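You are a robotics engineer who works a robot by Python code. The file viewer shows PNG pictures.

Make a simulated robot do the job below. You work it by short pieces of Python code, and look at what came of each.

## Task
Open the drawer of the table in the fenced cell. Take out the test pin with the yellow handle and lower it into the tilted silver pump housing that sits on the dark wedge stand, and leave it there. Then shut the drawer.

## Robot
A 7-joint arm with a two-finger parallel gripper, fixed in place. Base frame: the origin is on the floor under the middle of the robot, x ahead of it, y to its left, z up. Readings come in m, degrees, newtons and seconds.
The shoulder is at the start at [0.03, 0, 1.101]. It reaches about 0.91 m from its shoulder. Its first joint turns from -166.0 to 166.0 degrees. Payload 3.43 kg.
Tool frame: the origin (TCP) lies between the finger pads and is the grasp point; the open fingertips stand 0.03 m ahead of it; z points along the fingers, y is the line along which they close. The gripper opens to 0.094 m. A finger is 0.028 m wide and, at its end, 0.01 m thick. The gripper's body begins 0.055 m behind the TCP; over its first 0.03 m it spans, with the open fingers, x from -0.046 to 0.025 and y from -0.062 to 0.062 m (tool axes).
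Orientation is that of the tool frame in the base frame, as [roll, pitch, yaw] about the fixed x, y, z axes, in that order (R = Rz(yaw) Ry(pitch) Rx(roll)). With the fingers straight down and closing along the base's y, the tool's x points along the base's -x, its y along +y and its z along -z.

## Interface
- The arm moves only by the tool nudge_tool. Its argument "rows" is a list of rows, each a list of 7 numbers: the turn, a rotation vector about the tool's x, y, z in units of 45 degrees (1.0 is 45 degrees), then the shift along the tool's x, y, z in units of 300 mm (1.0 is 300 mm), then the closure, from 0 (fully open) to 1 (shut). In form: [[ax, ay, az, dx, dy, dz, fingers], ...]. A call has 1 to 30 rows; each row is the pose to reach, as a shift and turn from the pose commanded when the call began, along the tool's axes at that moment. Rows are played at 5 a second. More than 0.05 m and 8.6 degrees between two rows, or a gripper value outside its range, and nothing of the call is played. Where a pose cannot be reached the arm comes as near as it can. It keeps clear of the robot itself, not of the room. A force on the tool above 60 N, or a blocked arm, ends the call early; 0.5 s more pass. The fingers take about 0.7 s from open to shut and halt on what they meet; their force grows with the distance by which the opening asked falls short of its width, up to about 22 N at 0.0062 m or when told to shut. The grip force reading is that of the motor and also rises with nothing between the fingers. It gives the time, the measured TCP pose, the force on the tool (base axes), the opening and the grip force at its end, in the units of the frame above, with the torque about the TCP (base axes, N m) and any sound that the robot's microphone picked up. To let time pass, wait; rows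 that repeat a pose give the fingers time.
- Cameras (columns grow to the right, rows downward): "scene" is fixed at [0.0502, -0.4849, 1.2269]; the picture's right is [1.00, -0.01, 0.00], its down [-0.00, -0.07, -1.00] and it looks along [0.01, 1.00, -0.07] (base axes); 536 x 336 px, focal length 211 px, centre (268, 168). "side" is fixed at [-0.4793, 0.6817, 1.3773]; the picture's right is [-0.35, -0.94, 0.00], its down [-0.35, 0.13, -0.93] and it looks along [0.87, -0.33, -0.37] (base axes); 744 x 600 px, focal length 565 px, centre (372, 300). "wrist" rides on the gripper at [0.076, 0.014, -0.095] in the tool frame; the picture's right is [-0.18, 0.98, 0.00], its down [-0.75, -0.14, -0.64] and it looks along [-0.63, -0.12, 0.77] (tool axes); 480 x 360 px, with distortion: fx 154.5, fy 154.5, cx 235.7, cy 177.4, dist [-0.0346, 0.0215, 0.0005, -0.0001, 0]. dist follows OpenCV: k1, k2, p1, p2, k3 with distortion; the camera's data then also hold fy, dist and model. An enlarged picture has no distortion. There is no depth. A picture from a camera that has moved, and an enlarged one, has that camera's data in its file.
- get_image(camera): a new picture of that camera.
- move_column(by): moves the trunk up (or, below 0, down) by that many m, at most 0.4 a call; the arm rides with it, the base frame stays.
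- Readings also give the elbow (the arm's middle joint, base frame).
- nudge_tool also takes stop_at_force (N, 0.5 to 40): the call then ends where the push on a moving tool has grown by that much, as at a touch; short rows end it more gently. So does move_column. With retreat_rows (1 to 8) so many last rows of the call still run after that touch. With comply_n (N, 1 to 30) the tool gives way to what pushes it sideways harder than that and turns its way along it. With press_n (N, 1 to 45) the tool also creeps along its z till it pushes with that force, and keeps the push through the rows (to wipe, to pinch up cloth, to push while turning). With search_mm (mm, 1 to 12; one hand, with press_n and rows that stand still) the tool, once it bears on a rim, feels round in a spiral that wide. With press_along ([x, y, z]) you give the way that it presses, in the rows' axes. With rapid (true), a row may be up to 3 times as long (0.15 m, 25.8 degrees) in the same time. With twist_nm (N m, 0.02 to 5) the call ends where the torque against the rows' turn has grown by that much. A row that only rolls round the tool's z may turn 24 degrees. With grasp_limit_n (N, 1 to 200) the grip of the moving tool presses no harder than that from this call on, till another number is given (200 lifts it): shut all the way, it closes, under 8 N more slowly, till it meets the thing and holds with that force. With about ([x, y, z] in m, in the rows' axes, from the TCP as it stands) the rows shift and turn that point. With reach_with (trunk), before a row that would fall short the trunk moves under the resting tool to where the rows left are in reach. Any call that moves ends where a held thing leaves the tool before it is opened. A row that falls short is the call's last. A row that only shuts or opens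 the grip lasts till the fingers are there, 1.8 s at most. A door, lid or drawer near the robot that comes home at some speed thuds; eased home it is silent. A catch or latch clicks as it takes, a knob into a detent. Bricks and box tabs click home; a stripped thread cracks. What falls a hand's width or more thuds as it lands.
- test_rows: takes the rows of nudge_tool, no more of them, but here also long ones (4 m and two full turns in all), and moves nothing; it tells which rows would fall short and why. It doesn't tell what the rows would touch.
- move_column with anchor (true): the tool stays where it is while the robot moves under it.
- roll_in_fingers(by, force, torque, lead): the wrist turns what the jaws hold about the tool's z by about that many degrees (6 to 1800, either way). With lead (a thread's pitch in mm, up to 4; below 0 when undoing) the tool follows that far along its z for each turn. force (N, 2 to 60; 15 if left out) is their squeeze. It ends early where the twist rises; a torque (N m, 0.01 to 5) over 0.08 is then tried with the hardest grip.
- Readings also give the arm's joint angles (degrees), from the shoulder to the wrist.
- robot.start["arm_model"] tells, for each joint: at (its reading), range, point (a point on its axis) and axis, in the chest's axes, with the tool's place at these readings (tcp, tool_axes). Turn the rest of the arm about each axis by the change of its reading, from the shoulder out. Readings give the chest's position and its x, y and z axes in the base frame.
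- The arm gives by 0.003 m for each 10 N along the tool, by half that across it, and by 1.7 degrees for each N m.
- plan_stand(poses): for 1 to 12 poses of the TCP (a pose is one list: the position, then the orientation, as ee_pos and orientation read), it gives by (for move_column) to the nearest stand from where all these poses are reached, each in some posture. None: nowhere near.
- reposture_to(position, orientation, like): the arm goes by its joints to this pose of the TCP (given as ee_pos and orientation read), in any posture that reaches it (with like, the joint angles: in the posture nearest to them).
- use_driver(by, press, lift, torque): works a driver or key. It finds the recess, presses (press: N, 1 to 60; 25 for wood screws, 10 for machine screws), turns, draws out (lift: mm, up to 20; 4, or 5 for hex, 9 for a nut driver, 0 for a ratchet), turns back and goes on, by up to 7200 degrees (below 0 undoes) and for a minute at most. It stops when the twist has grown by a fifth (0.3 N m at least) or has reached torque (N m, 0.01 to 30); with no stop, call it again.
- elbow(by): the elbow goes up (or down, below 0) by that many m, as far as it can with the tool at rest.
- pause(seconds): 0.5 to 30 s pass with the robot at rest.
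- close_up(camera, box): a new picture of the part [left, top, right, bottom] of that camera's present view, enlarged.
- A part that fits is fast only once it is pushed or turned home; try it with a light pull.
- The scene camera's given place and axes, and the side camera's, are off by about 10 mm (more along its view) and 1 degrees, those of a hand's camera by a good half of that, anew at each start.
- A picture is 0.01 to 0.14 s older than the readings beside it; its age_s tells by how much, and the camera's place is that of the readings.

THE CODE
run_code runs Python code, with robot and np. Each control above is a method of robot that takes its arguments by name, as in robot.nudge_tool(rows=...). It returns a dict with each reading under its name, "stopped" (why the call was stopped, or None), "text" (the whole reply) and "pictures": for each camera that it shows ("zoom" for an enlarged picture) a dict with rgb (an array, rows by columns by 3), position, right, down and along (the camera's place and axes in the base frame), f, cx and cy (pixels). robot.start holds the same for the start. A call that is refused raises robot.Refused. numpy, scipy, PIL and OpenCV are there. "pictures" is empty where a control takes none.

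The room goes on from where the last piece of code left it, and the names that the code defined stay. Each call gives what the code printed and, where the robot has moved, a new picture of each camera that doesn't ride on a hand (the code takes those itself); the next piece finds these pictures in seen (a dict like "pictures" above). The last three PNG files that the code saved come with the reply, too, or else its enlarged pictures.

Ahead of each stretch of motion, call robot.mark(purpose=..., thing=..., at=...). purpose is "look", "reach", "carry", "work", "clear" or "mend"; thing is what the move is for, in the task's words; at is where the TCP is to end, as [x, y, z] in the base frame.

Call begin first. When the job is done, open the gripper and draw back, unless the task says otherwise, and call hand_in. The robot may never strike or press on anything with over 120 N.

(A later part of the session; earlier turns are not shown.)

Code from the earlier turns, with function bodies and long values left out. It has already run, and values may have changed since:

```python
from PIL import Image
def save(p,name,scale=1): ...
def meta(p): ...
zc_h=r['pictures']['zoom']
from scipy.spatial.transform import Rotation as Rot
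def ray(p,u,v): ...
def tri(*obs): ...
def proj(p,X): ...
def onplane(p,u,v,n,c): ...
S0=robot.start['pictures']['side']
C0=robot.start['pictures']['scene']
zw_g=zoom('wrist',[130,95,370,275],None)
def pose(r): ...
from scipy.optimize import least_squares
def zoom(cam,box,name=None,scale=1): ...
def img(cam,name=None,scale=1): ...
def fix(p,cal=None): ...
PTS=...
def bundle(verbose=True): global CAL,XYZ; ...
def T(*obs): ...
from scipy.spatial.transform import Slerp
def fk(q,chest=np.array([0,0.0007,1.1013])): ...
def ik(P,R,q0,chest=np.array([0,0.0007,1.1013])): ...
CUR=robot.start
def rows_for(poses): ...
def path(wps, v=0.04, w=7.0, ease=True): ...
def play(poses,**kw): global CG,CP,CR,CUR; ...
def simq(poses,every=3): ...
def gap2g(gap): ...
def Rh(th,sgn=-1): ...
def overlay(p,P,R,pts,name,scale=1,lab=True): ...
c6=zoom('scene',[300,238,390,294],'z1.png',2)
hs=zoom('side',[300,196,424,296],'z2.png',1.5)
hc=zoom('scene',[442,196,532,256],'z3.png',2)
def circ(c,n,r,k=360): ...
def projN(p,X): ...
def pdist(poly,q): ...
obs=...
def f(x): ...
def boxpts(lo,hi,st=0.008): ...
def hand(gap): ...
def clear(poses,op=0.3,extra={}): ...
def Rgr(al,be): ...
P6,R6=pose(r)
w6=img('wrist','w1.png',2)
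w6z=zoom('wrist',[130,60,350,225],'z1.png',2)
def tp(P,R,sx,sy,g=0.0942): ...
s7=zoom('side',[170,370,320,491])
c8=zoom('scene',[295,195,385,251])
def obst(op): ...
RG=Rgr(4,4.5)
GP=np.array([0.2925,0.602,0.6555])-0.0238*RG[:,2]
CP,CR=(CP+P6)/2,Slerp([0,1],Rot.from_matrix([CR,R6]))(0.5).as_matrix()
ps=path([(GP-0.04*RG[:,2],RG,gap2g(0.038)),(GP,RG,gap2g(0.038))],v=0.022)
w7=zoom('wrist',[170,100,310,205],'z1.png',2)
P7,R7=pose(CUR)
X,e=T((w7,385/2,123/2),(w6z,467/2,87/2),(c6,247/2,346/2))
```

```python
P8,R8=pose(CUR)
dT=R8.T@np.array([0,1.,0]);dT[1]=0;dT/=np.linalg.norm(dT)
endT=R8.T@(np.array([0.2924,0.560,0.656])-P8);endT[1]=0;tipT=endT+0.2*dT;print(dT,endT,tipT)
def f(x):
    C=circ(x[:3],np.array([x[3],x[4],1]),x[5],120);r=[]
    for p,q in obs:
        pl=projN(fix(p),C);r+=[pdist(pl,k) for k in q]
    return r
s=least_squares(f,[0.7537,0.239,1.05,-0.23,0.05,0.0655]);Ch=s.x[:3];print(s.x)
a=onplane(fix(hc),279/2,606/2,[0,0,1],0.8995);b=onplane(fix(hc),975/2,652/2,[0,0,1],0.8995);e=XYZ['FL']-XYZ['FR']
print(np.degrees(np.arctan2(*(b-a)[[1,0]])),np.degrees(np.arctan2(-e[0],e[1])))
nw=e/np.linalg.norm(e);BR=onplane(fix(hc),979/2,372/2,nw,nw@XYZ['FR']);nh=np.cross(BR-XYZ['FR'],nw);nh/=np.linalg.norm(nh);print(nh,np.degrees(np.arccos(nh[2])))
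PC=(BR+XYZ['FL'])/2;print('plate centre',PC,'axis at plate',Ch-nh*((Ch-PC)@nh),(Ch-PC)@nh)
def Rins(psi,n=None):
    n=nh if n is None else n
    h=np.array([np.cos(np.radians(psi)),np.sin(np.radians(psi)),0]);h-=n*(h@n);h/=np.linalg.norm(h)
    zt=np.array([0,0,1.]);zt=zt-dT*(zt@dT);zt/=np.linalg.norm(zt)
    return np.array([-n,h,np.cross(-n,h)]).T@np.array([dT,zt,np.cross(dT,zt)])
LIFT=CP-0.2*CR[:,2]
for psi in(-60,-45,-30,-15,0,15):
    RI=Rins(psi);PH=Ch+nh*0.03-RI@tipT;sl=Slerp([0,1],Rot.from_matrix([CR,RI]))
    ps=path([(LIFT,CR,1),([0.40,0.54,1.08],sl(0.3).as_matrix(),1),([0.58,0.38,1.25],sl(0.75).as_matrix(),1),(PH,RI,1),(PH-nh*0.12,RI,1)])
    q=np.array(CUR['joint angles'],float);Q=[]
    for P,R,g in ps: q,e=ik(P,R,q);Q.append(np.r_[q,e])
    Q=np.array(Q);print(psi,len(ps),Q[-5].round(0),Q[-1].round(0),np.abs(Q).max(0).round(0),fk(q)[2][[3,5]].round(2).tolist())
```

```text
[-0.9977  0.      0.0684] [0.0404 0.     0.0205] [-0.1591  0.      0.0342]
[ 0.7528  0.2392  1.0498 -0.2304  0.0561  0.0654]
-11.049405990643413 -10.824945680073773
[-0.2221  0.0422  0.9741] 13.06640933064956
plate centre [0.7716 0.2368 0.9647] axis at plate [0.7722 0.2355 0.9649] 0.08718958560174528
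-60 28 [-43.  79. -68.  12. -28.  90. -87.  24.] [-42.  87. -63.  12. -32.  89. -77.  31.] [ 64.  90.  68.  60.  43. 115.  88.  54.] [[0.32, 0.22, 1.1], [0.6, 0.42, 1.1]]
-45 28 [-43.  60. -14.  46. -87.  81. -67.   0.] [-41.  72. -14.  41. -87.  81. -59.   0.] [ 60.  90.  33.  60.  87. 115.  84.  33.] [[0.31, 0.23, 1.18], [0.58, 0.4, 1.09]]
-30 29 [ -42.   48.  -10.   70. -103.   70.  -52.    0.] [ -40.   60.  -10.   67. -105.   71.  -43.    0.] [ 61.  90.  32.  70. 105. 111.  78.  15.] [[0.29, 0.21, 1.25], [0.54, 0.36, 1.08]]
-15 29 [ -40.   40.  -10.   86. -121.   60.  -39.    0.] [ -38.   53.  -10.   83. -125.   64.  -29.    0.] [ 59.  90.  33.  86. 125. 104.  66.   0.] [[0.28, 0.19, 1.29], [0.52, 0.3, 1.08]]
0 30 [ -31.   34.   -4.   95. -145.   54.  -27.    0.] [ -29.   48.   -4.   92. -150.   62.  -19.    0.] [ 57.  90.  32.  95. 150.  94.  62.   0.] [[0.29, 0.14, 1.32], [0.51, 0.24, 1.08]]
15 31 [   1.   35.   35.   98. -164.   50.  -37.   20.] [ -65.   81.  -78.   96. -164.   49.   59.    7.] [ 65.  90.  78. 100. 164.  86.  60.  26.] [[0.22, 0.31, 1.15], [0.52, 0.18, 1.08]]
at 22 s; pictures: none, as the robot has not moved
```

```python
Mw=R6.T@np.array([fix(w6)[k] for k in('right','down','along')]).T;tw=R6.T@(fix(w6)['position']-P6)
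def wcam(P,R):
    q=dict(w6);q['right'],q['down'],q['along']=(R@Mw).T;q['position']=P+R@tw;return q
PSI=-10;RI=Rins(PSI);PH=Ch+nh*0.02-RI@tipT;print(PH)
sl=Slerp([0,1],Rot.from_matrix([CR,RI]))
RL=Rot.from_euler('z',8,degrees=True).as_matrix()@RI@Rot.from_euler('y',-30,degrees=True).as_matrix()
print(RL[:,2],RL@dT,sl(0.72).as_matrix()[:,2],sl(0.72).as_matrix()@dT)
for R in (RL,sl(0.72).as_matrix(),sl(0.8).as_matrix()):
  for PL in ([0.66,0.30,1.24],[0.68,0.28,1.24],[0.63,0.30,1.24],[0.60,0.33,1.22]):
    PL=np.array(PL);c=wcam(PL,R);v=c['position']-PC
    print(PL,'bottom',proj(c,PC).round(),'rim',proj(c,Ch).round(),'tip',proj(c,PL+R@tipT).round(),(PL+R@tipT).round(3),'ang',np.degrees(np.arccos(v@nh/np.linalg.norm(v))).round())
```

```text
[0.6903 0.2507 1.221 ]
[ 0.9339 -0.0337 -0.356 ] [-0.2912  0.0072 -0.9566] [ 0.8566 -0.4172 -0.3036] [-0.0888  0.3362 -0.9376]
[0.66 0.3  1.24] bottom [274. 185.] rim [276. 177.] tip [255. 237.] [0.635 0.3   1.079] ang 12.0
[0.68 0.28 1.24] bottom [268. 194.] rim [269. 187.] tip [255. 237.] [0.655 0.28  1.079] ang 9.0
[0.63 0.3  1.24] bottom [271. 176.] rim [273. 165.] tip [255. 237.] [0.605 0.3   1.079] ang 15.0
[0.6  0.33 1.22] bottom [280. 161.] rim [284. 146.] tip [255. 237.] [0.575 0.33  1.059] ang 21.0
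[0.66 0.3  1.24] bottom [277. 184.] rim [273. 173.] tip [255. 237.] [0.666 0.344 1.083] ang 15.0
[0.68 0.28 1.24] bottom [276. 194.] rim [273. 185.] tip [255. 237.] [0.686 0.324 1.083] ang 12.0
[0.63 0.3  1.24] bottom [270. 177.] rim [265. 165.] tip [255. 237.] [0.636 0.344 1.083] ang 18.0
[0.6  0.33 1.22] bottom [269. 160.] rim [264. 145.] tip [255. 237.] [0.606 0.374 1.063] ang 24.0
[0.66 0.3  1.24] bottom [279. 201.] rim [277. 188.] tip [255. 237.] [0.679 0.327 1.081] ang 17.0
[0.68 0.28 1.24] bottom [278. 211.] rim [275. 200.] tip [255. 237.] [0.699 0.307 1.081] ang 14.0
[0.63 0.3  1.24] bottom [273. 193.] rim [269. 180.] tip [255. 237.] [0.649 0.327 1.081] ang 20.0
[0.6  0.33 1.22] bottom [274. 176.] rim [271. 160.] tip [255. 237.] [0.619 0.357 1.061] ang 26.0
at 22 s; pictures: none, as the robot has not moved
```

```python
out=[]
for t in (0.6,0.65,0.7,0.75,0.8):
 for yaw in (0,10,20):
  R=Rot.from_euler('z',yaw,degrees=True).as_matrix()@sl(t).as_matrix()
  for x in (0.62,0.64,0.66,0.68,0.70):
   for y in (0.30,0.32,0.34,0.36):
    for z in (1.22,1.24):
     PL=np.array([x,y,z]);c=wcam(PL,R);v=c['position']-PC;b=proj(c,PC)
     if b[0]>=295 and b[1]<192: out.append((round(float(np.degrees(np.arccos(v@nh/np.linalg.norm(v))))),t,yaw,x,y,z,b.round().tolist(),proj(c,Ch).round().tolist(),(PL+R@tipT).round(3).tolist()))
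for o in sorted(out)[:25]: print(o)
```

```text
(6, 0.6, 20, 0.7, 0.3, 1.24, [295.0, 167.0], [295.0, 162.0], [0.666, 0.363, 1.094])
(7, 0.6, 20, 0.7, 0.32, 1.24, [303.0, 162.0], [304.0, 156.0], [0.666, 0.383, 1.094])
(7, 0.65, 20, 0.7, 0.3, 1.24, [299.0, 178.0], [298.0, 172.0], [0.676, 0.354, 1.089])
(8, 0.6, 20, 0.7, 0.32, 1.22, [302.0, 159.0], [304.0, 152.0], [0.666, 0.383, 1.074])
(8, 0.65, 20, 0.7, 0.3, 1.22, [298.0, 176.0], [297.0, 169.0], [0.676, 0.354, 1.069])
(8, 0.65, 20, 0.7, 0.32, 1.24, [306.0, 174.0], [308.0, 167.0], [0.676, 0.374, 1.089])
(8, 0.7, 20, 0.7, 0.3, 1.24, [301.0, 190.0], [301.0, 184.0], [0.686, 0.346, 1.085])
(9, 0.6, 20, 0.68, 0.32, 1.24, [298.0, 156.0], [298.0, 148.0], [0.646, 0.383, 1.094])
(9, 0.6, 20, 0.7, 0.34, 1.24, [310.0, 157.0], [314.0, 149.0], [0.666, 0.403, 1.094])
(9, 0.65, 20, 0.7, 0.32, 1.22, [306.0, 171.0], [307.0, 163.0], [0.676, 0.374, 1.069])
(9, 0.7, 20, 0.7, 0.3, 1.22, [300.0, 187.0], [300.0, 179.0], [0.686, 0.346, 1.065])
(9, 0.7, 20, 0.7, 0.32, 1.24, [309.0, 187.0], [311.0, 179.0], [0.686, 0.366, 1.085])
(10, 0.6, 20, 0.68, 0.32, 1.22, [297.0, 153.0], [297.0, 144.0], [0.646, 0.383, 1.074])
(10, 0.6, 20, 0.7, 0.34, 1.22, [310.0, 154.0], [314.0, 145.0], [0.666, 0.403, 1.074])
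(10, 0.65, 10, 0.7, 0.32, 1.24, [298.0, 173.0], [299.0, 165.0], [0.685, 0.378, 1.089])
(10, 0.65, 20, 0.68, 0.32, 1.24, [302.0, 168.0], [302.0, 159.0], [0.656, 0.374, 1.089])
(10, 0.65, 20, 0.7, 0.34, 1.24, [314.0, 170.0], [318.0, 162.0], [0.676, 0.394, 1.089])
(10, 0.7, 20, 0.68, 0.3, 1.24, [297.0, 184.0], [296.0, 175.0], [0.666, 0.346, 1.085])
(10, 0.7, 20, 0.7, 0.32, 1.22, [309.0, 184.0], [311.0, 174.0], [0.686, 0.366, 1.065])
(11, 0.6, 10, 0.7, 0.34, 1.24, [301.0, 155.0], [303.0, 146.0], [0.677, 0.408, 1.094])
(11, 0.6, 20, 0.68, 0.34, 1.24, [305.0, 151.0], [307.0, 142.0], [0.646, 0.403, 1.094])
(11, 0.65, 10, 0.7, 0.32, 1.22, [297.0, 170.0], [298.0, 160.0], [0.685, 0.378, 1.069])
(11, 0.65, 20, 0.68, 0.32, 1.22, [301.0, 165.0], [301.0, 155.0], [0.656, 0.374, 1.069])
(11, 0.65, 20, 0.7, 0.34, 1.22, [314.0, 167.0], [318.0, 157.0], [0.676, 0.394, 1.069])
(11, 0.7, 10, 0.7, 0.32, 1.24, [301.0, 185.0], [302.0, 176.0], [0.694, 0.368, 1.085])
at 22 s; pictures: none, as the robot has not moved
```

```python
RL=Rot.from_euler('z',18,degrees=True).as_matrix()@sl(0.68).as_matrix();PL=np.array([0.675,0.335,1.24])
c=wcam(PL,RL);print(proj(c,PC),proj(c,Ch))
s2=Slerp([0,1],Rot.from_matrix([CR,RL]))
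ps=path([(CP-0.15*CR[:,2]+[0.005,0,0],CR,1),([0.345,0.575,0.98],s2(0.12).as_matrix(),1),([0.49,0.48,1.17],s2(0.55).as_matrix(),1),(PL,RL,1)],v=0.038)
print(len(ps),clear(ps));simq(ps)
print(np.array([P+R@tipT for P,R,g in ps])[::2])
PH=Ch+nh*0.02-RI@tipT
print(robot.test_rows(rows=rows_for(ps+[(PH,RI,1),(PH-nh*0.125,RI,1)]))['text'])
```

```text
[306.4693 170.2733] [308.0749 159.7844]
24 {'front': (0.0055, 'app', 0), 'bar': (0.0813, 'body', 0), 'table': (0.1128, 'body', 5), 'inner': (0.0136, 'body', 0), 'floor': (0.015, 'fing', 0), 'gg': (0.0152, 'cam', 0), 'rg': (0.0836, 'cam', 0), 'gpin': (0.0266, 'fing', 0), 'wallL': (0.1241, 'app', 0)}
0 [0.295 0.6   0.692] [-54.  90.  30.  42. -31.  52. -16.] 0.0 elb [0.23 0.31 1.07] wr [0.31 0.59 0.9 ]
3 [0.306 0.593 0.79 ] [-50.  77.  31.  55. -30.  54. -14.] 0.0 elb [0.25 0.29 1.15] wr [0.32 0.58 0.99]
6 [0.323 0.584 0.899] [-49.  66.  31.  57. -30.  64. -16.] 0.0 elb [0.24 0.27 1.22] wr [0.33 0.58 1.1 ]
9 [0.355 0.57  1.005] [-51.  60.  30.  49. -33.  79. -24.] 0.0 elb [0.23 0.27 1.26] wr [0.34 0.58 1.21]
12 [0.411 0.535 1.094] [-52.  56.  26.  42. -42.  89. -40.] 0.0 elb [0.22 0.26 1.28] wr [0.35 0.57 1.29]
15 [0.482 0.486 1.164] [-49.  51.  22.  42. -51.  89. -56.] 0.0 elb [0.22 0.24 1.3 ] wr [0.38 0.54 1.33]
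18 [0.562 0.426 1.21 ] [-43.  44.  18.  54. -62.  76. -67.] 0.0 elb [0.22 0.2  1.34] wr [0.41 0.48 1.34]
21 [0.646 0.358 1.236] [-35.  39.  13.  65. -75.  57. -72.] 0.0 elb [0.23 0.15 1.36] wr [0.47 0.4  1.33]
23 [0.675 0.335 1.24 ] [-33.  38.  11.  67. -81.  50. -72.] 0.0 elb [0.24 0.14 1.37] wr [0.49 0.37 1.32]
[[0.2934 0.7608 0.6686]
 [0.2992 0.7568 0.7301]
 [0.309  0.7512 0.8035]
 [0.3147 0.7439 0.8688]
 [0.3263 0.7337 0.9318]
 [0.3441 0.7098 0.9795]
 [0.3748 0.6743 1.019 ]
 [0.4155 0.6302 1.0503]
 [0.4659 0.5765 1.0679]
 [0.5246 0.5151 1.0786]
 [0.5893 0.4507 1.0854]
 [0.6467 0.396  1.0864]]
every row is in reach
at 22 s; pictures: scene, side
```

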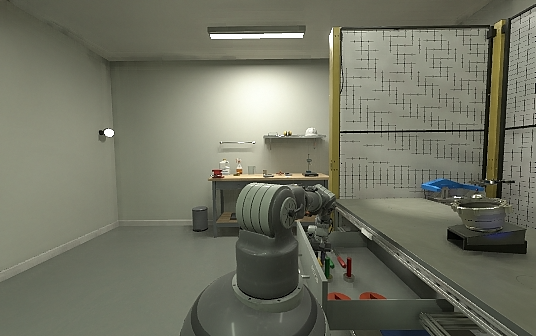

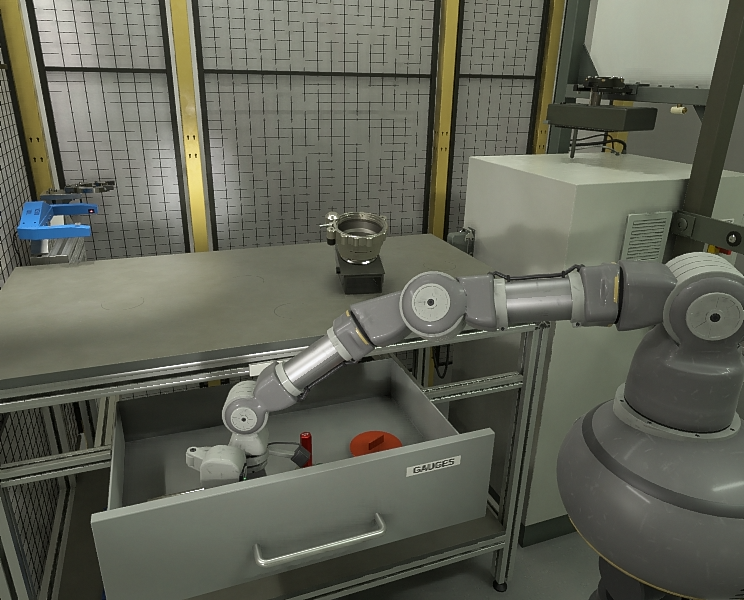

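```python
robot.mark(purpose='carry',thing='test pin with the yellow handle',at=list(PH))
r=play(ps)
P9,R9=pose(r);g9=r['finger_gap']
w9=img('wrist','w1.png',2)
u,v=proj(fix(w9),Ch);w9z=zoom('wrist',[u-68,v-48,u+68,v+54],'z1.png',2)
w9p=zoom('wrist',[160,100,320,220],'z2.png',2)
```

```text
clock: 28.3
ee_pos: [0.676, 0.3324, 1.24]
orientation: [-144.3, -62.7, -49.1]
ft_force: [-1.0, -0.8, -0.9]
wrist_torque: [-0.02, 0.0, 0.02]
finger_gap: 0.024
grip_force: 22.4
joint angles: [-32.1, 38.1, 11.5, 67.2, -80.7, 50.8, -71.9]
elbow: [0.243, 0.1409, 1.3645]
joints allow a turn about the tool's z of: [250.0, -100.0]
trunk travel left (down, up): [-0.111, 0.479]
chest position: [-0.0, 0.0007, 1.1014]
chest axes: [[1.0, 0.0, -0.0003], [0.0, 1.0, -0.0002], [0.0003, 0.0002, 1.0]]
at 28 s; pictures: scene, side, w1.png, z1.png, z2.png
```

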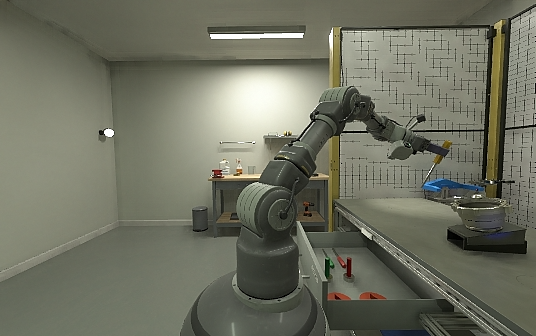

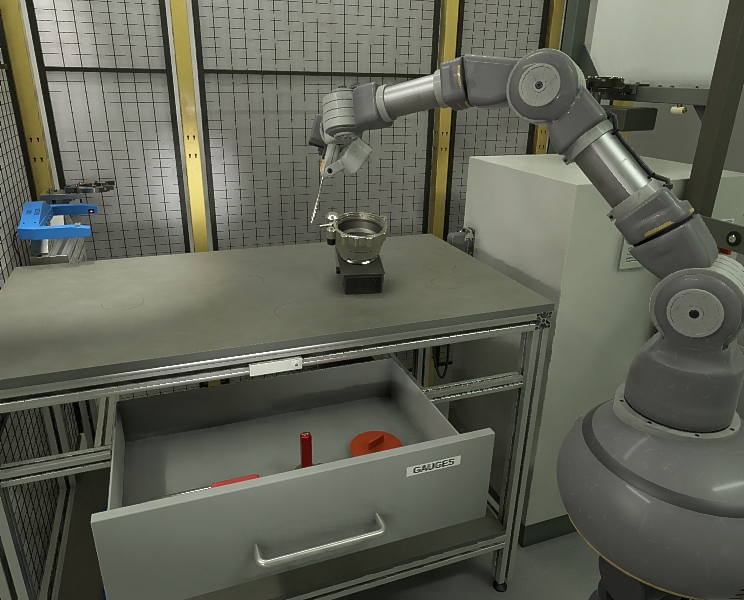

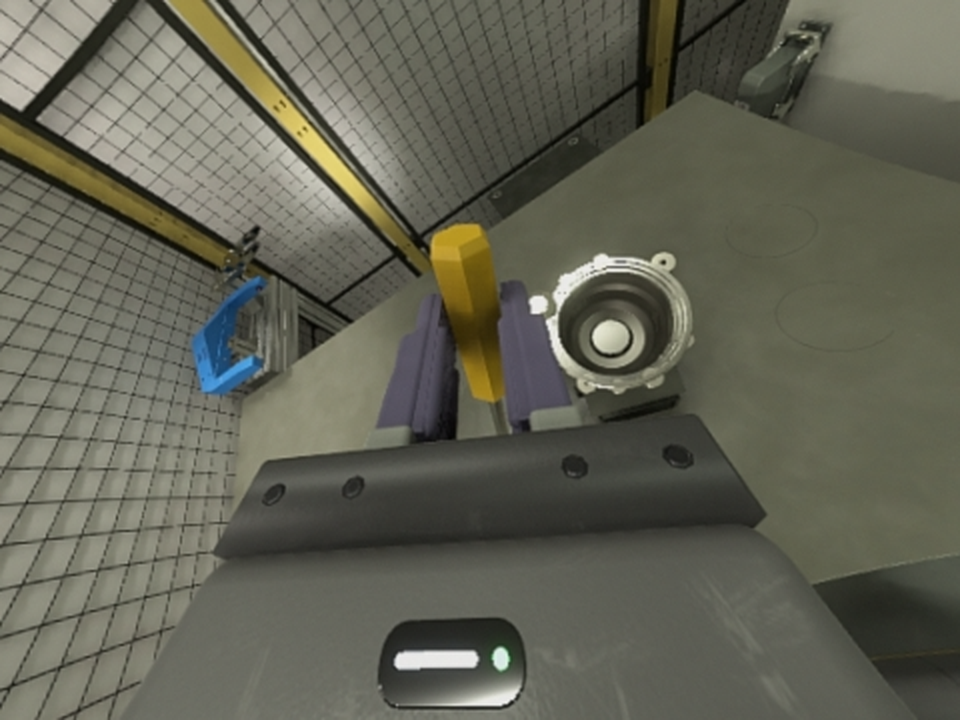

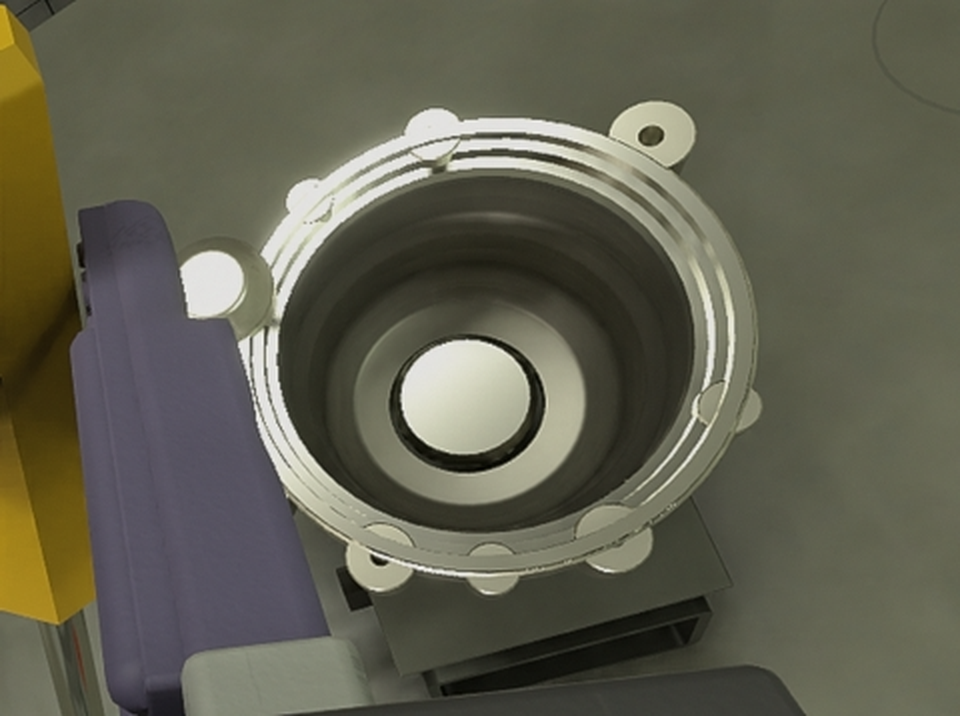

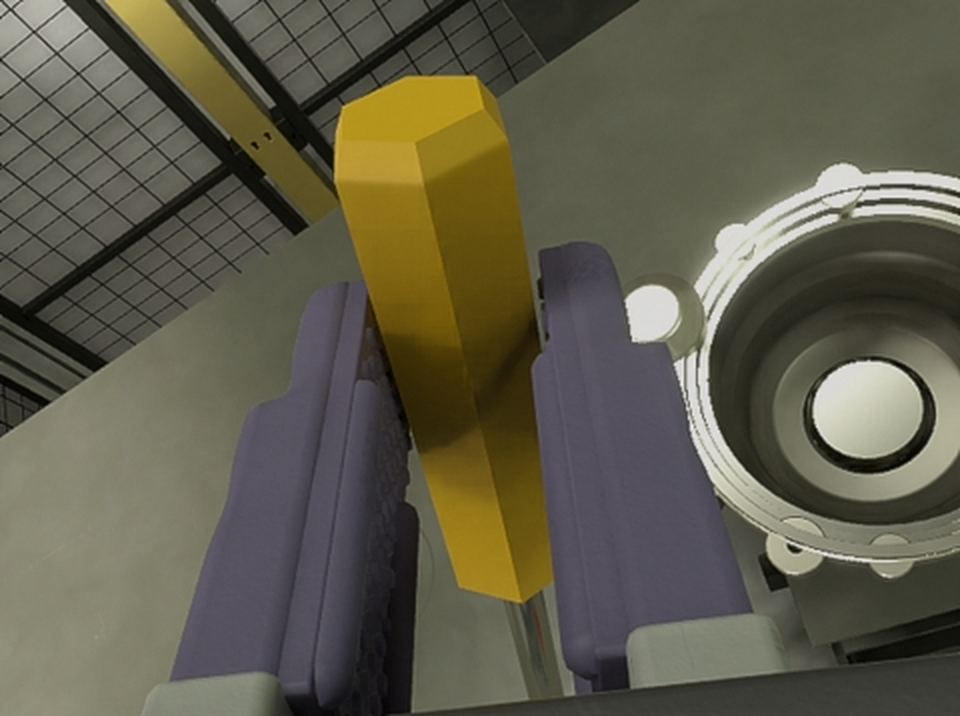

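```python
w9h=zoom('wrist',[264,126,360,198],'z1.png',2.5)
u,v=proj(fix(S0),P9+R9@(tipT*0.6));s9=zoom('side',[u-62,v-50,u+62,v+50],'z2.png',1.5)
u,v=proj(fix(C0),P9+R9@(tipT*0.4));c10=zoom('scene',[u-45,v-28,u+45,v+28],'z3.png',2)
for n,x in(('tip',tipT),('sh',endT+0.095*dT),('end',endT)): print(n,proj(fix(s9),P9+R9@x)*1.5,proj(fix(c10),P9+R9@x)*2)
for n in('h1','FR','FL'): print(n,proj(fix(w9h),XYZ[n])*2.5,proj(fix(w9z),XYZ[n])*2)
for d in(0,0.02,0.04,0.06,0.08): print(d,proj(fix(w9h),Ch-nh*d)*2.5)
```

```text
tip [487.8012 718.5142] [432.8499 598.5934]
sh [599.3812 284.6122] [595.4873 323.3677]
end [ 700.6444 -109.1703] [757.1719  49.7542]
h1 [832.221   61.4751] [645.6043 133.3696]
FR [980.9484 859.4354] [729.5896 583.9726]
FL [ 393.9811 1020.2844] [398.133  674.8029]
0 [528.3279 423.5716]
0.02 [524.574  457.3977]
0.04 [521.2268 487.559 ]
0.06 [518.2236 514.6205]
0.08 [515.5139 539.0366]
at 28 s; pictures: z1.png, z2.png, z3.png
```

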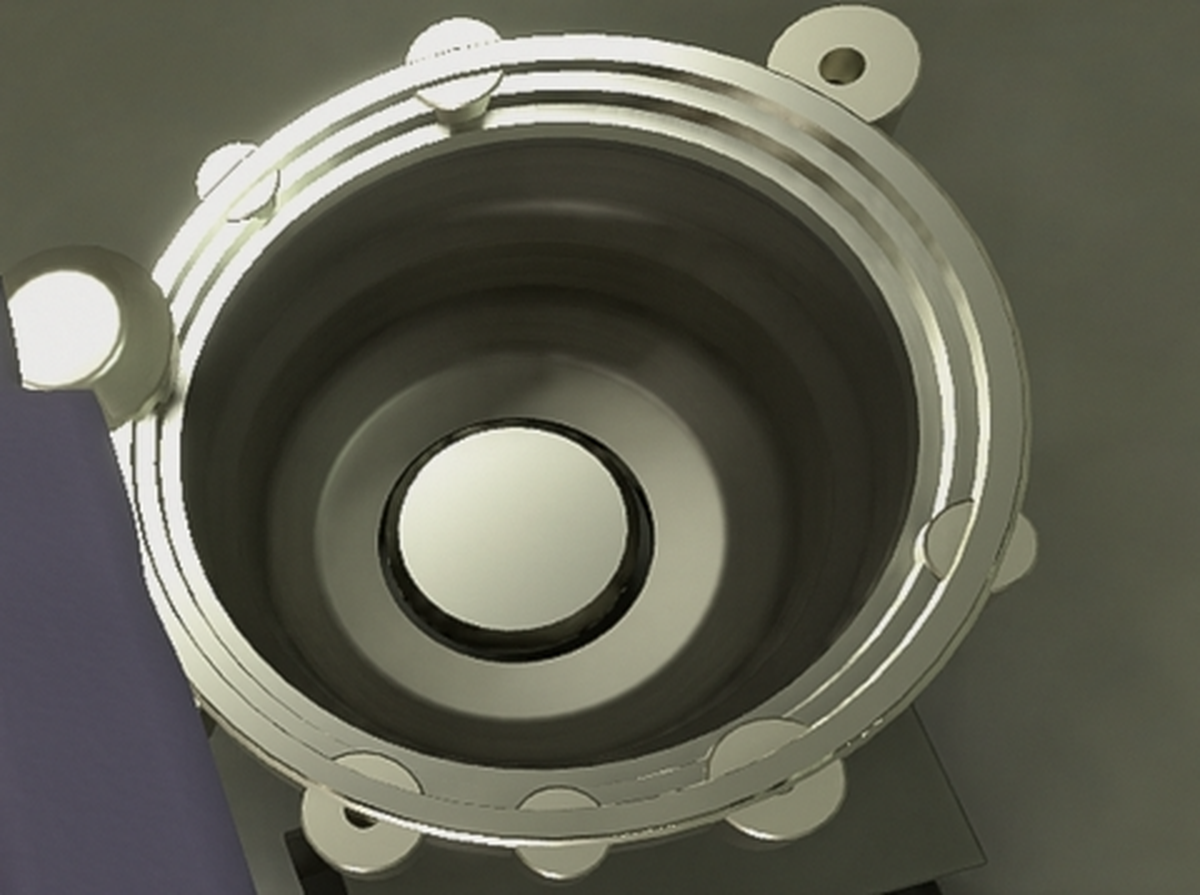

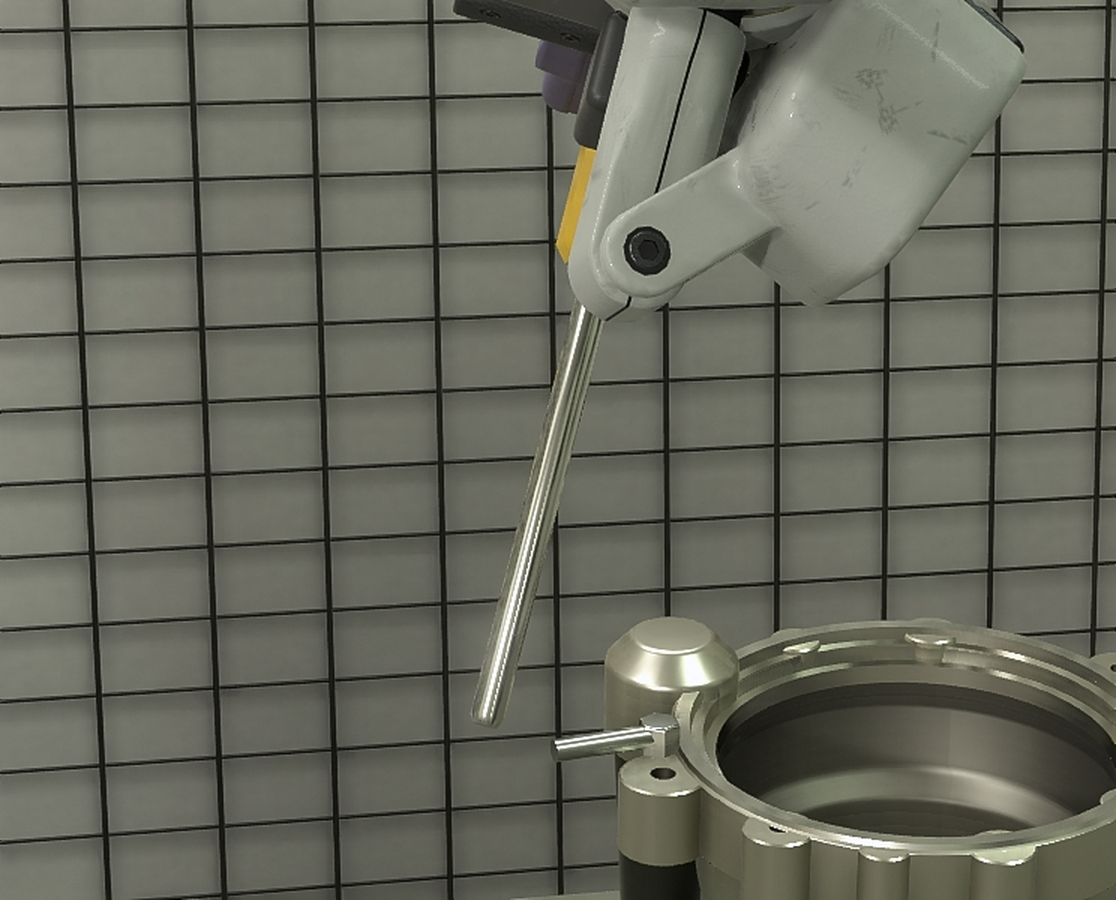

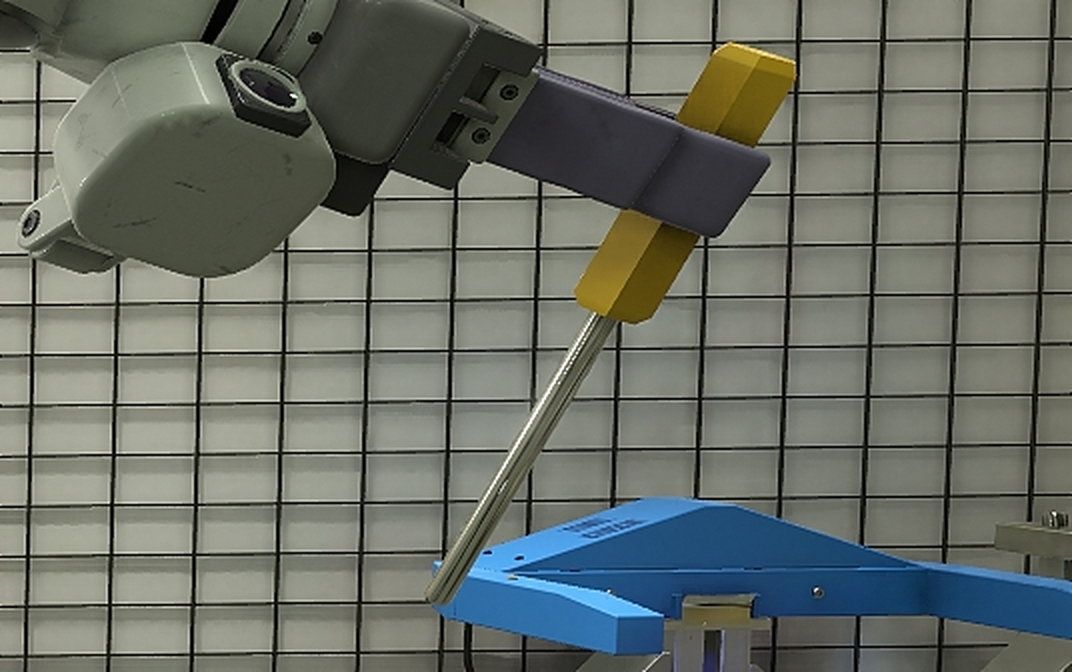

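```python
PTS['h1']+=[(w9h,842/2.5,65/2.5)];PTS['FR']+=[(w9h,986/2.5,860/2.5)];PTS['FL']+=[(w9z,400/2,674/2)]
PTS['valve']=[(hs,292/1.5,157/1.5),(w9h,62/2.5,328/2.5),(zc_h,318,55)]
PTS['tip9']=[(s9,486/1.5,723/1.5),(c10,437/2,600/2)]
bundle(False)
print({k:XYZ[k] for k in('h1','FR','FL','tip9','valve')},T(*PTS['h1']),T(*PTS['FR']),T(*PTS['valve']))
print('tip in tool',R9.T@(XYZ['tip9']-P9),tipT)
obs2=obs+[(w9h,np.array([(1030,420),(580,35),(950,205),(680,828),(470,842),(250,748),(930,690),(155,275),(320,104)])/2.5)]
def f(x):
    C=circ(x[:3],nh,x[3],120);r=[]
    for p,q in obs2:
        pl=projN(fix(p),C);r+=[pdist(pl,k)*np.linalg.norm(p['position']-x[:3])/p['f']*1000 for k in q]
    return r
s=least_squares(f,np.r_[Ch,0.0655]);print(s.x,np.round(s.fun,1));Ch=s.x[:3]
for name,bb in [('disc',(398,628,428,631)),('ring',(378,655,418,662)),('floor',(316,726,352,719)),('inner rim',(181,920,138,769))]:
    def g(x):
        pl=projN(fix(w9h),circ(Ch-nh*x[0],nh,x[1],200))*2.5
        return np.array([pl[:,0].min(),pl[:,0].max(),pl[:,1].min(),pl[:,1].max()])-bb
    s=least_squares(g,[0.05,0.03]);print(name,s.x,s.fun.round(1))
print((Ch-PC)@nh)
save(zw_g,'tmp.png');im=Image.open('tmp.png').crop((140,205,220,265)).resize((960,720),Image.LANCZOS);im.save('z1.png')
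```

```text
{'h1': array([0.7763, 0.1736, 1.0581]), 'FR': array([0.6848, 0.2001, 0.9466]), 'FL': array([0.7046, 0.3018, 0.9466]), 'tip9': array([0.6604, 0.3814, 1.085 ]), 'valve': array([0.8012, 0.2924, 1.0689])} (array([0.7763, 0.1736, 1.0583]), [0.0002, 0.0002, 0.0002]) (array([0.6848, 0.2001, 0.9468]), [0.0003, 0.0003, 0.0001]) (array([0.8015, 0.2927, 1.0689]), [0.0004, 0.0004, 0.0001])
tip in tool [-0.1594  0.0005  0.0355] [-0.1591  0.      0.0342]
[0.7524 0.2392 1.0497 0.0657] [1.5 0.3 0.2 0.7 0.6 1.5 1.4 1.9 0.3 0.1 0.3 1.1 1.3 0.1 0.2 1.5 0.7 0.8
 0.3 1.3 0.3 0.6 0.6 0.7 0.3 0.3]
disc [0.0703 0.0199] [8.4 7.6 0.8 1. ]
ring [0.0785 0.0244] [5.1 3.9 0.1 0.9]
floor [0.0735 0.0359] [ 4.4  5.7  1.8 -0.6]
inner rim [0.0111 0.0536] [ 6.9 -2.  -4.6  4.9]
0.08715077959322082
at 28 s; pictures: tmp.png, z1.png
```

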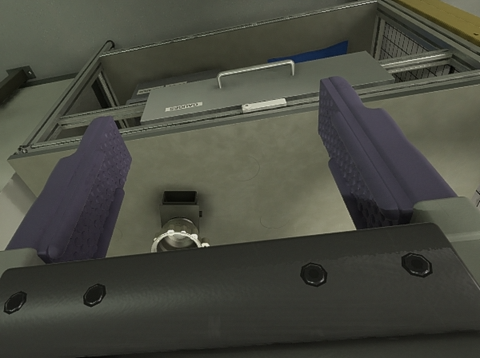

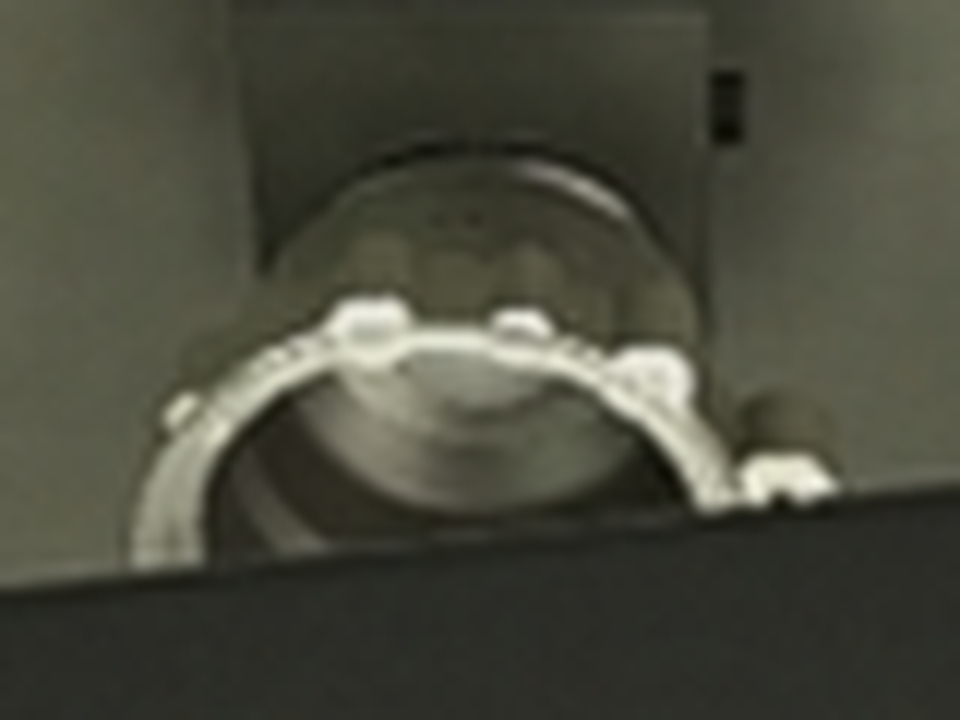

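```python
tipT=np.array([-0.1593,0.0003,0.035]);dT=(tipT-endT)/np.linalg.norm(tipT-endT)
eh=np.array([0,0,1.])-nh*nh[2];eh/=np.linalg.norm(eh);lh=np.cross(nh,eh)
def Hf(r,dep,l=0): return Ch+eh*r-nh*dep+lh*l
def toH(X): d=np.array(X)-Ch;return np.array([d@eh,d@lh,d@nh]).T
def Rlean(phi):
    p=np.radians(phi);u=nh*np.cos(p)+eh*np.sin(p);return Rins(np.degrees(np.arctan2(eh[1],eh[0])),u)
def tippath(wps,**kw):
    global CP
    keep=CP;CP=CP+CR@tipT
    try: ps=path(wps,**kw)
    finally: CP=keep
    return [(X-R@tipT,R,g) for X,R,g in ps]
print(P9-CP,np.degrees(Rot.from_matrix(R9@CR.T).as_rotvec()))
CP,CR=P9.copy(),R9.copy()
s3_=Slerp([0,1],Rot.from_matrix([CR,Rlean(26)]))
ps=tippath([(Hf(-0.03,-0.03,0.02),s3_(0.85).as_matrix(),1),(Hf(-0.022,0.0),Rlean(28),1),(Hf(-0.031,0.058),Rlean(38),1)],v=0.022,w=4)
for P,R,g in ps: print(toH(P+R@tipT),toH(P+R@(endT+0.09*dT)),min(toH(P+pts@R.T)[:,2].min() for pts in hand(0.024).values()).round(3))
fin=[(Hf(-0.032,0.076)-Rlean(p)@tipT,Rlean(p),1) for p in(38,44,50)]
simq(ps+fin)
print(robot.test_rows(rows=rows_for(ps+fin))['text'])
```

```text
[ 0.001  -0.0026  0.    ] [-0.2272  0.1127 -0.2581]
[-0.1019  0.1173  0.0602] [-0.048   0.0872  0.1515] 0.172
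[-0.0934  0.1065  0.058 ] [-0.0397  0.0787  0.1502] 0.171
[-0.0807  0.0903  0.0544] [-0.0275  0.0661  0.1478] 0.17
[-0.0683  0.074   0.0501] [-0.0157  0.0538  0.1448] 0.168
[-0.0562  0.0577  0.0452] [-0.0043  0.0417  0.1411] 0.165
[-0.0445  0.0414  0.0394] [0.0065 0.03   0.1364] 0.162
[-0.0334  0.0251  0.0324] [0.0165 0.0187 0.1305] 0.157
[-0.0249  0.01    0.0212] [0.0255 0.0071 0.1192] 0.146
[-0.0219  0.0004  0.0032] [ 0.0296 -0.0001  0.1007] 0.128
[-0.0237 -0.0001 -0.0169] [ 0.0334 -0.0001  0.0774] 0.104
[-0.0268 -0.     -0.0375] [ 0.0361 -0.      0.053 ] 0.078
[-0.0295 -0.     -0.0512] [ 0.0368 -0.      0.0369] 0.061
[-0.031 -0.    -0.058] [ 0.0369 -0.      0.0289] 0.052
0 [0.679 0.328 1.24 ] [-32.  38.  11.  67. -81.  50. -72.] 0.0 elb [0.24 0.14 1.37] wr [0.49 0.36 1.32]
3 [0.705 0.294 1.242] [-28.  38.  10.  68. -83.  46. -77.] 0.0 elb [0.25 0.13 1.37] wr [0.52 0.33 1.31]
6 [0.732 0.259 1.236] [-25.  39.   8.  68. -87.  42. -81.] 0.0 elb [0.26 0.12 1.36] wr [0.54 0.3  1.3 ]
9 [0.761 0.238 1.189] [-22.  44.   9.  65. -84.  39. -88.] 0.0 elb [0.29 0.11 1.34] wr [0.57 0.27 1.27]
12 [0.782 0.234 1.142] [-18.  51.  14.  58. -76.  40. -98.] 0.0 elb [0.32 0.1  1.3 ] wr [0.61 0.27 1.24]
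15 [0.816 0.227 1.112] [ -16.   67.   28.   27.  -61.   54. -129.] 0.0 elb [0.36 0.11 1.22] wr [0.66 0.26 1.25]
every row is in reach
at 28 s; pictures: scene, side
```

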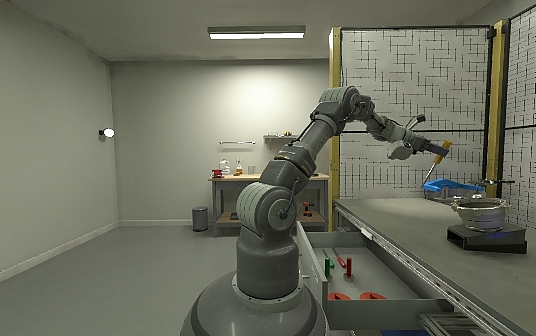

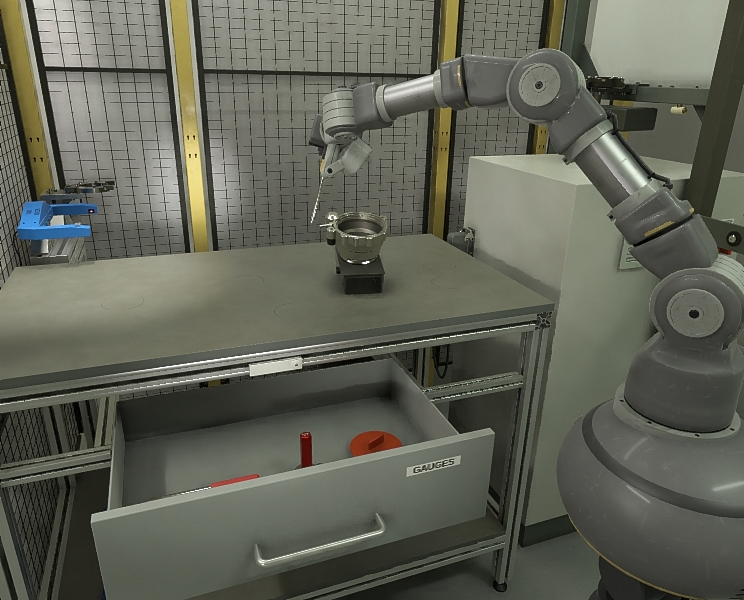

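```python
robot.mark(purpose='carry',thing='test pin with the yellow handle',at=list(Hf(-0.032,0.075)-Rlean(40)@tipT))
ps=tippath([(Hf(-0.03,-0.03,0.02),s3_(0.85).as_matrix(),1),(Hf(-0.022,0.0),Rlean(29),1),(Hf(-0.031,0.052),Rlean(39),1)],v=0.022,w=4)
r=play(ps);Pa,Ra=pose(r);print('tip',toH(Pa+Ra@tipT))
if not r['stopped'] and np.linalg.norm(r['ft_force'])<3:
    r=play(tippath([(Hf(-0.0315,0.084),Rlean(39),1)],v=0.0022,ease=False),stop_at_force=2.0)
Pa,Ra=pose(r);print('tip',toH(Pa+Ra@tipT))
sa=zoom('side',[290,165,440,286],'z1.png',1.3)
ca=zoom('scene',[426,165,536,245],'z2.png',2)
wa=zoom('wrist',[160,100,320,220],'z3.png',2)
```

```text
clock: 31.4
ee_pos: [0.7825, 0.2329, 1.147]
orientation: [-179.2, -59.8, -11.7]
ft_force: [-0.5, -0.7, -0.7]
wrist_torque: [0.02, 0.01, 0.02]
finger_gap: 0.024
grip_force: 22.3
joint angles: [-17.5, 50.9, 15.8, 55.7, -73.6, 40.9, -101.7]
elbow: [0.3194, 0.0989, 1.3007]
joints allow a turn about the tool's z of: [330.0, -70.0]
trunk travel left (down, up): [-0.111, 0.479]
chest position: [-0.0, 0.0006, 1.1009]
chest axes: [[1.0, 0.0, -0.0003], [0.0, 1.0, -0.0001], [0.0003, 0.0001, 1.0]]
tip [-0.0317  0.0005 -0.0522]
clock: 34.4
ee_pos: [0.7879, 0.2343, 1.1247]
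orientation: [-179.2, -59.8, -11.7]
ft_force: [0.5, -0.2, -0.3]
wrist_torque: [-0.02, 0.01, 0.0]
finger_gap: 0.024
grip_force: 22.1
joint angles: [-18.0, 52.7, 14.4, 55.8, -74.9, 39.6, -99.3]
elbow: [0.3221, 0.1042, 1.2903]
joints allow a turn about the tool's z of: [330.0, -70.0]
trunk travel left (down, up): [-0.11, 0.48]
chest position: [0.0001, 0.0006, 1.1009]
chest axes: [[1.0, 0.0, -0.0004], [0.0, 1.0, -0.0001], [0.0004, 0.0001, 1.0]]
stopped in row 13: the force on the tool changed by as much as was asked; the commanded pose now lies on the row's line, as far along as the tool got
tip [-0.0319  0.0028 -0.075 ]
at 34 s; pictures: scene, side, z1.png, z2.png, z3.png
```

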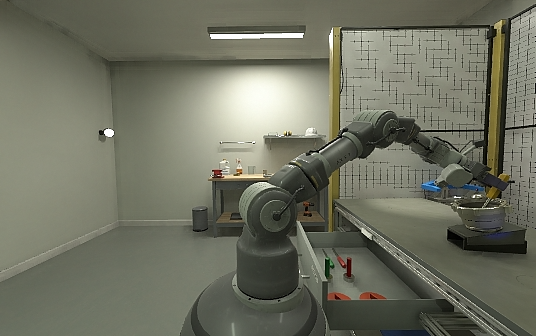

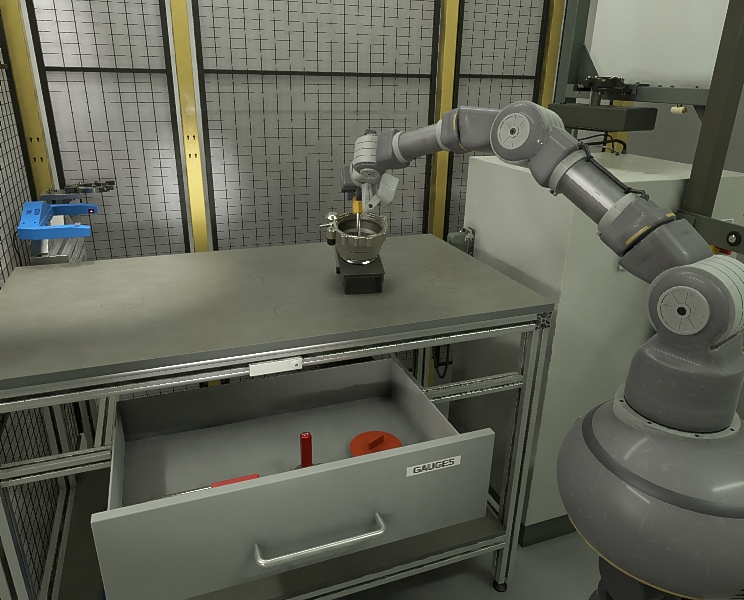

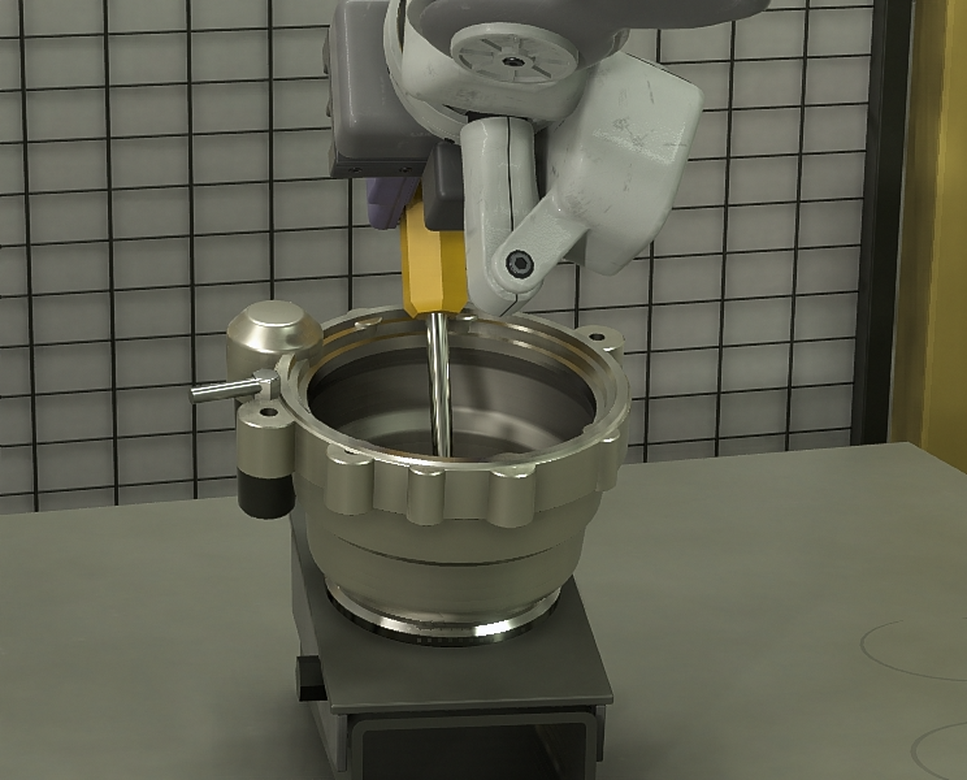

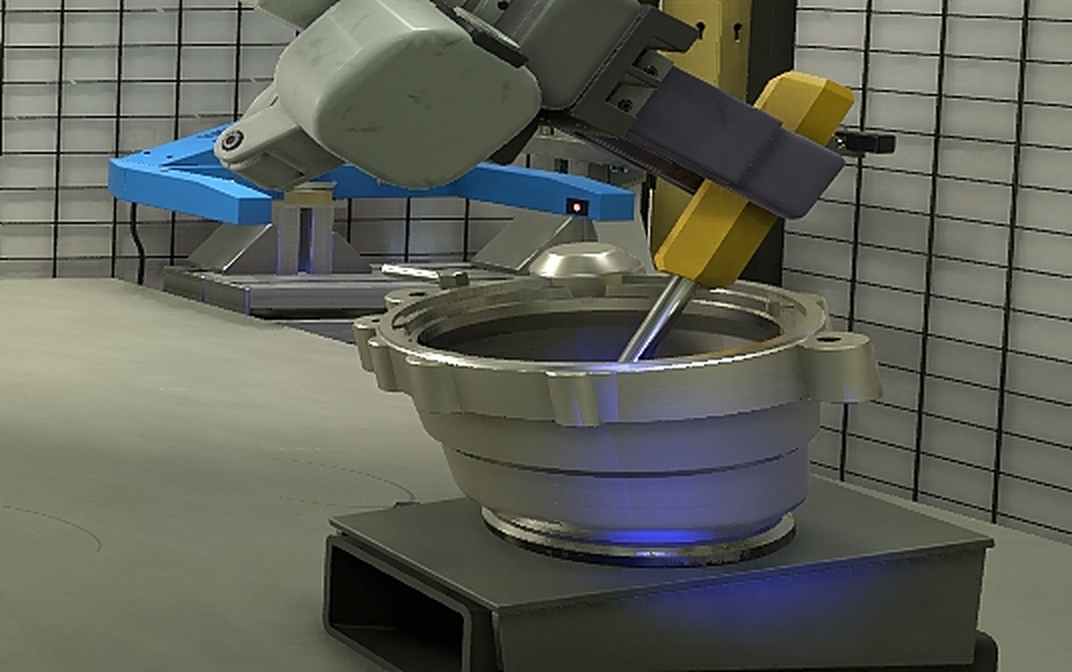

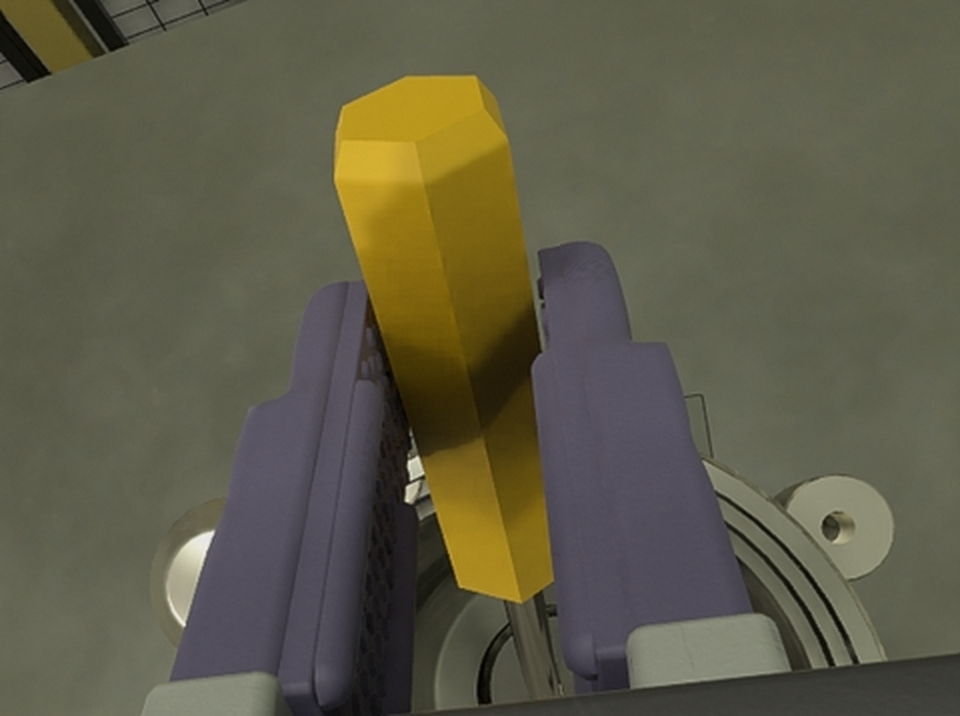

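```python
tip=CP+CR@tipT
def phi_of(R): u=-R@dT;return np.degrees(np.arctan2(u@eh,u@nh))
print(phi_of(CR))
Rn=Rot.from_rotvec(lh*np.radians(50.0-phi_of(CR))).as_matrix()@CR;print(phi_of(Rn))
robot.mark(purpose='carry',thing='test pin with the yellow handle',at=list(tip-Rlean(46)@tipT))
r=play(tippath([(tip+nh*0.0008,Rn,1)],v=0.002,w=0.8,ease=False),stop_at_force=2.0)
Pb,Rb=pose(r);print('tip',toH(Pb+Rb@tipT),phi_of(Rb),'shoulder',toH(Pb+Rb@(endT+0.09*dT)))
sb=zoom('side',[290,165,440,286],'z1.png',1.3)
cb=zoom('scene',[426,165,536,245],'z2.png',2)
wb=zoom('wrist',[160,100,320,220],'z3.png',2)
```

```text
39.10586135399194
50.00000000000001
clock: 36.6
ee_pos: [0.7972, 0.2311, 1.1195]
orientation: [-179.2, -54.7, -11.5]
ft_force: [0.0, -0.3, -0.8]
wrist_torque: [-0.01, 0.03, -0.06]
finger_gap: 0.024
grip_force: 22.3
joint angles: [-15.8, 56.6, 19.8, 47.3, -67.5, 44.0, -111.3]
elbow: [0.3399, 0.1006, 1.2718]
joints allow a turn about the tool's z of: [330.0, -60.0]
trunk travel left (down, up): [-0.11, 0.48]
chest position: [0.0001, 0.0006, 1.1009]
chest axes: [[1.0, 0.0, -0.0003], [0.0, 1.0, -0.0001], [0.0003, 0.0001, 1.0]]
stopped in row 8: the force on the tool changed by as much as was asked; the commanded pose now lies on the row's line, as far along as the tool got
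tip [-0.0357  0.0014 -0.0743] 44.20668224831471 shoulder [0.0412 0.0008 0.0047]
at 37 s; pictures: scene, side, z1.png, z2.png, z3.png
```

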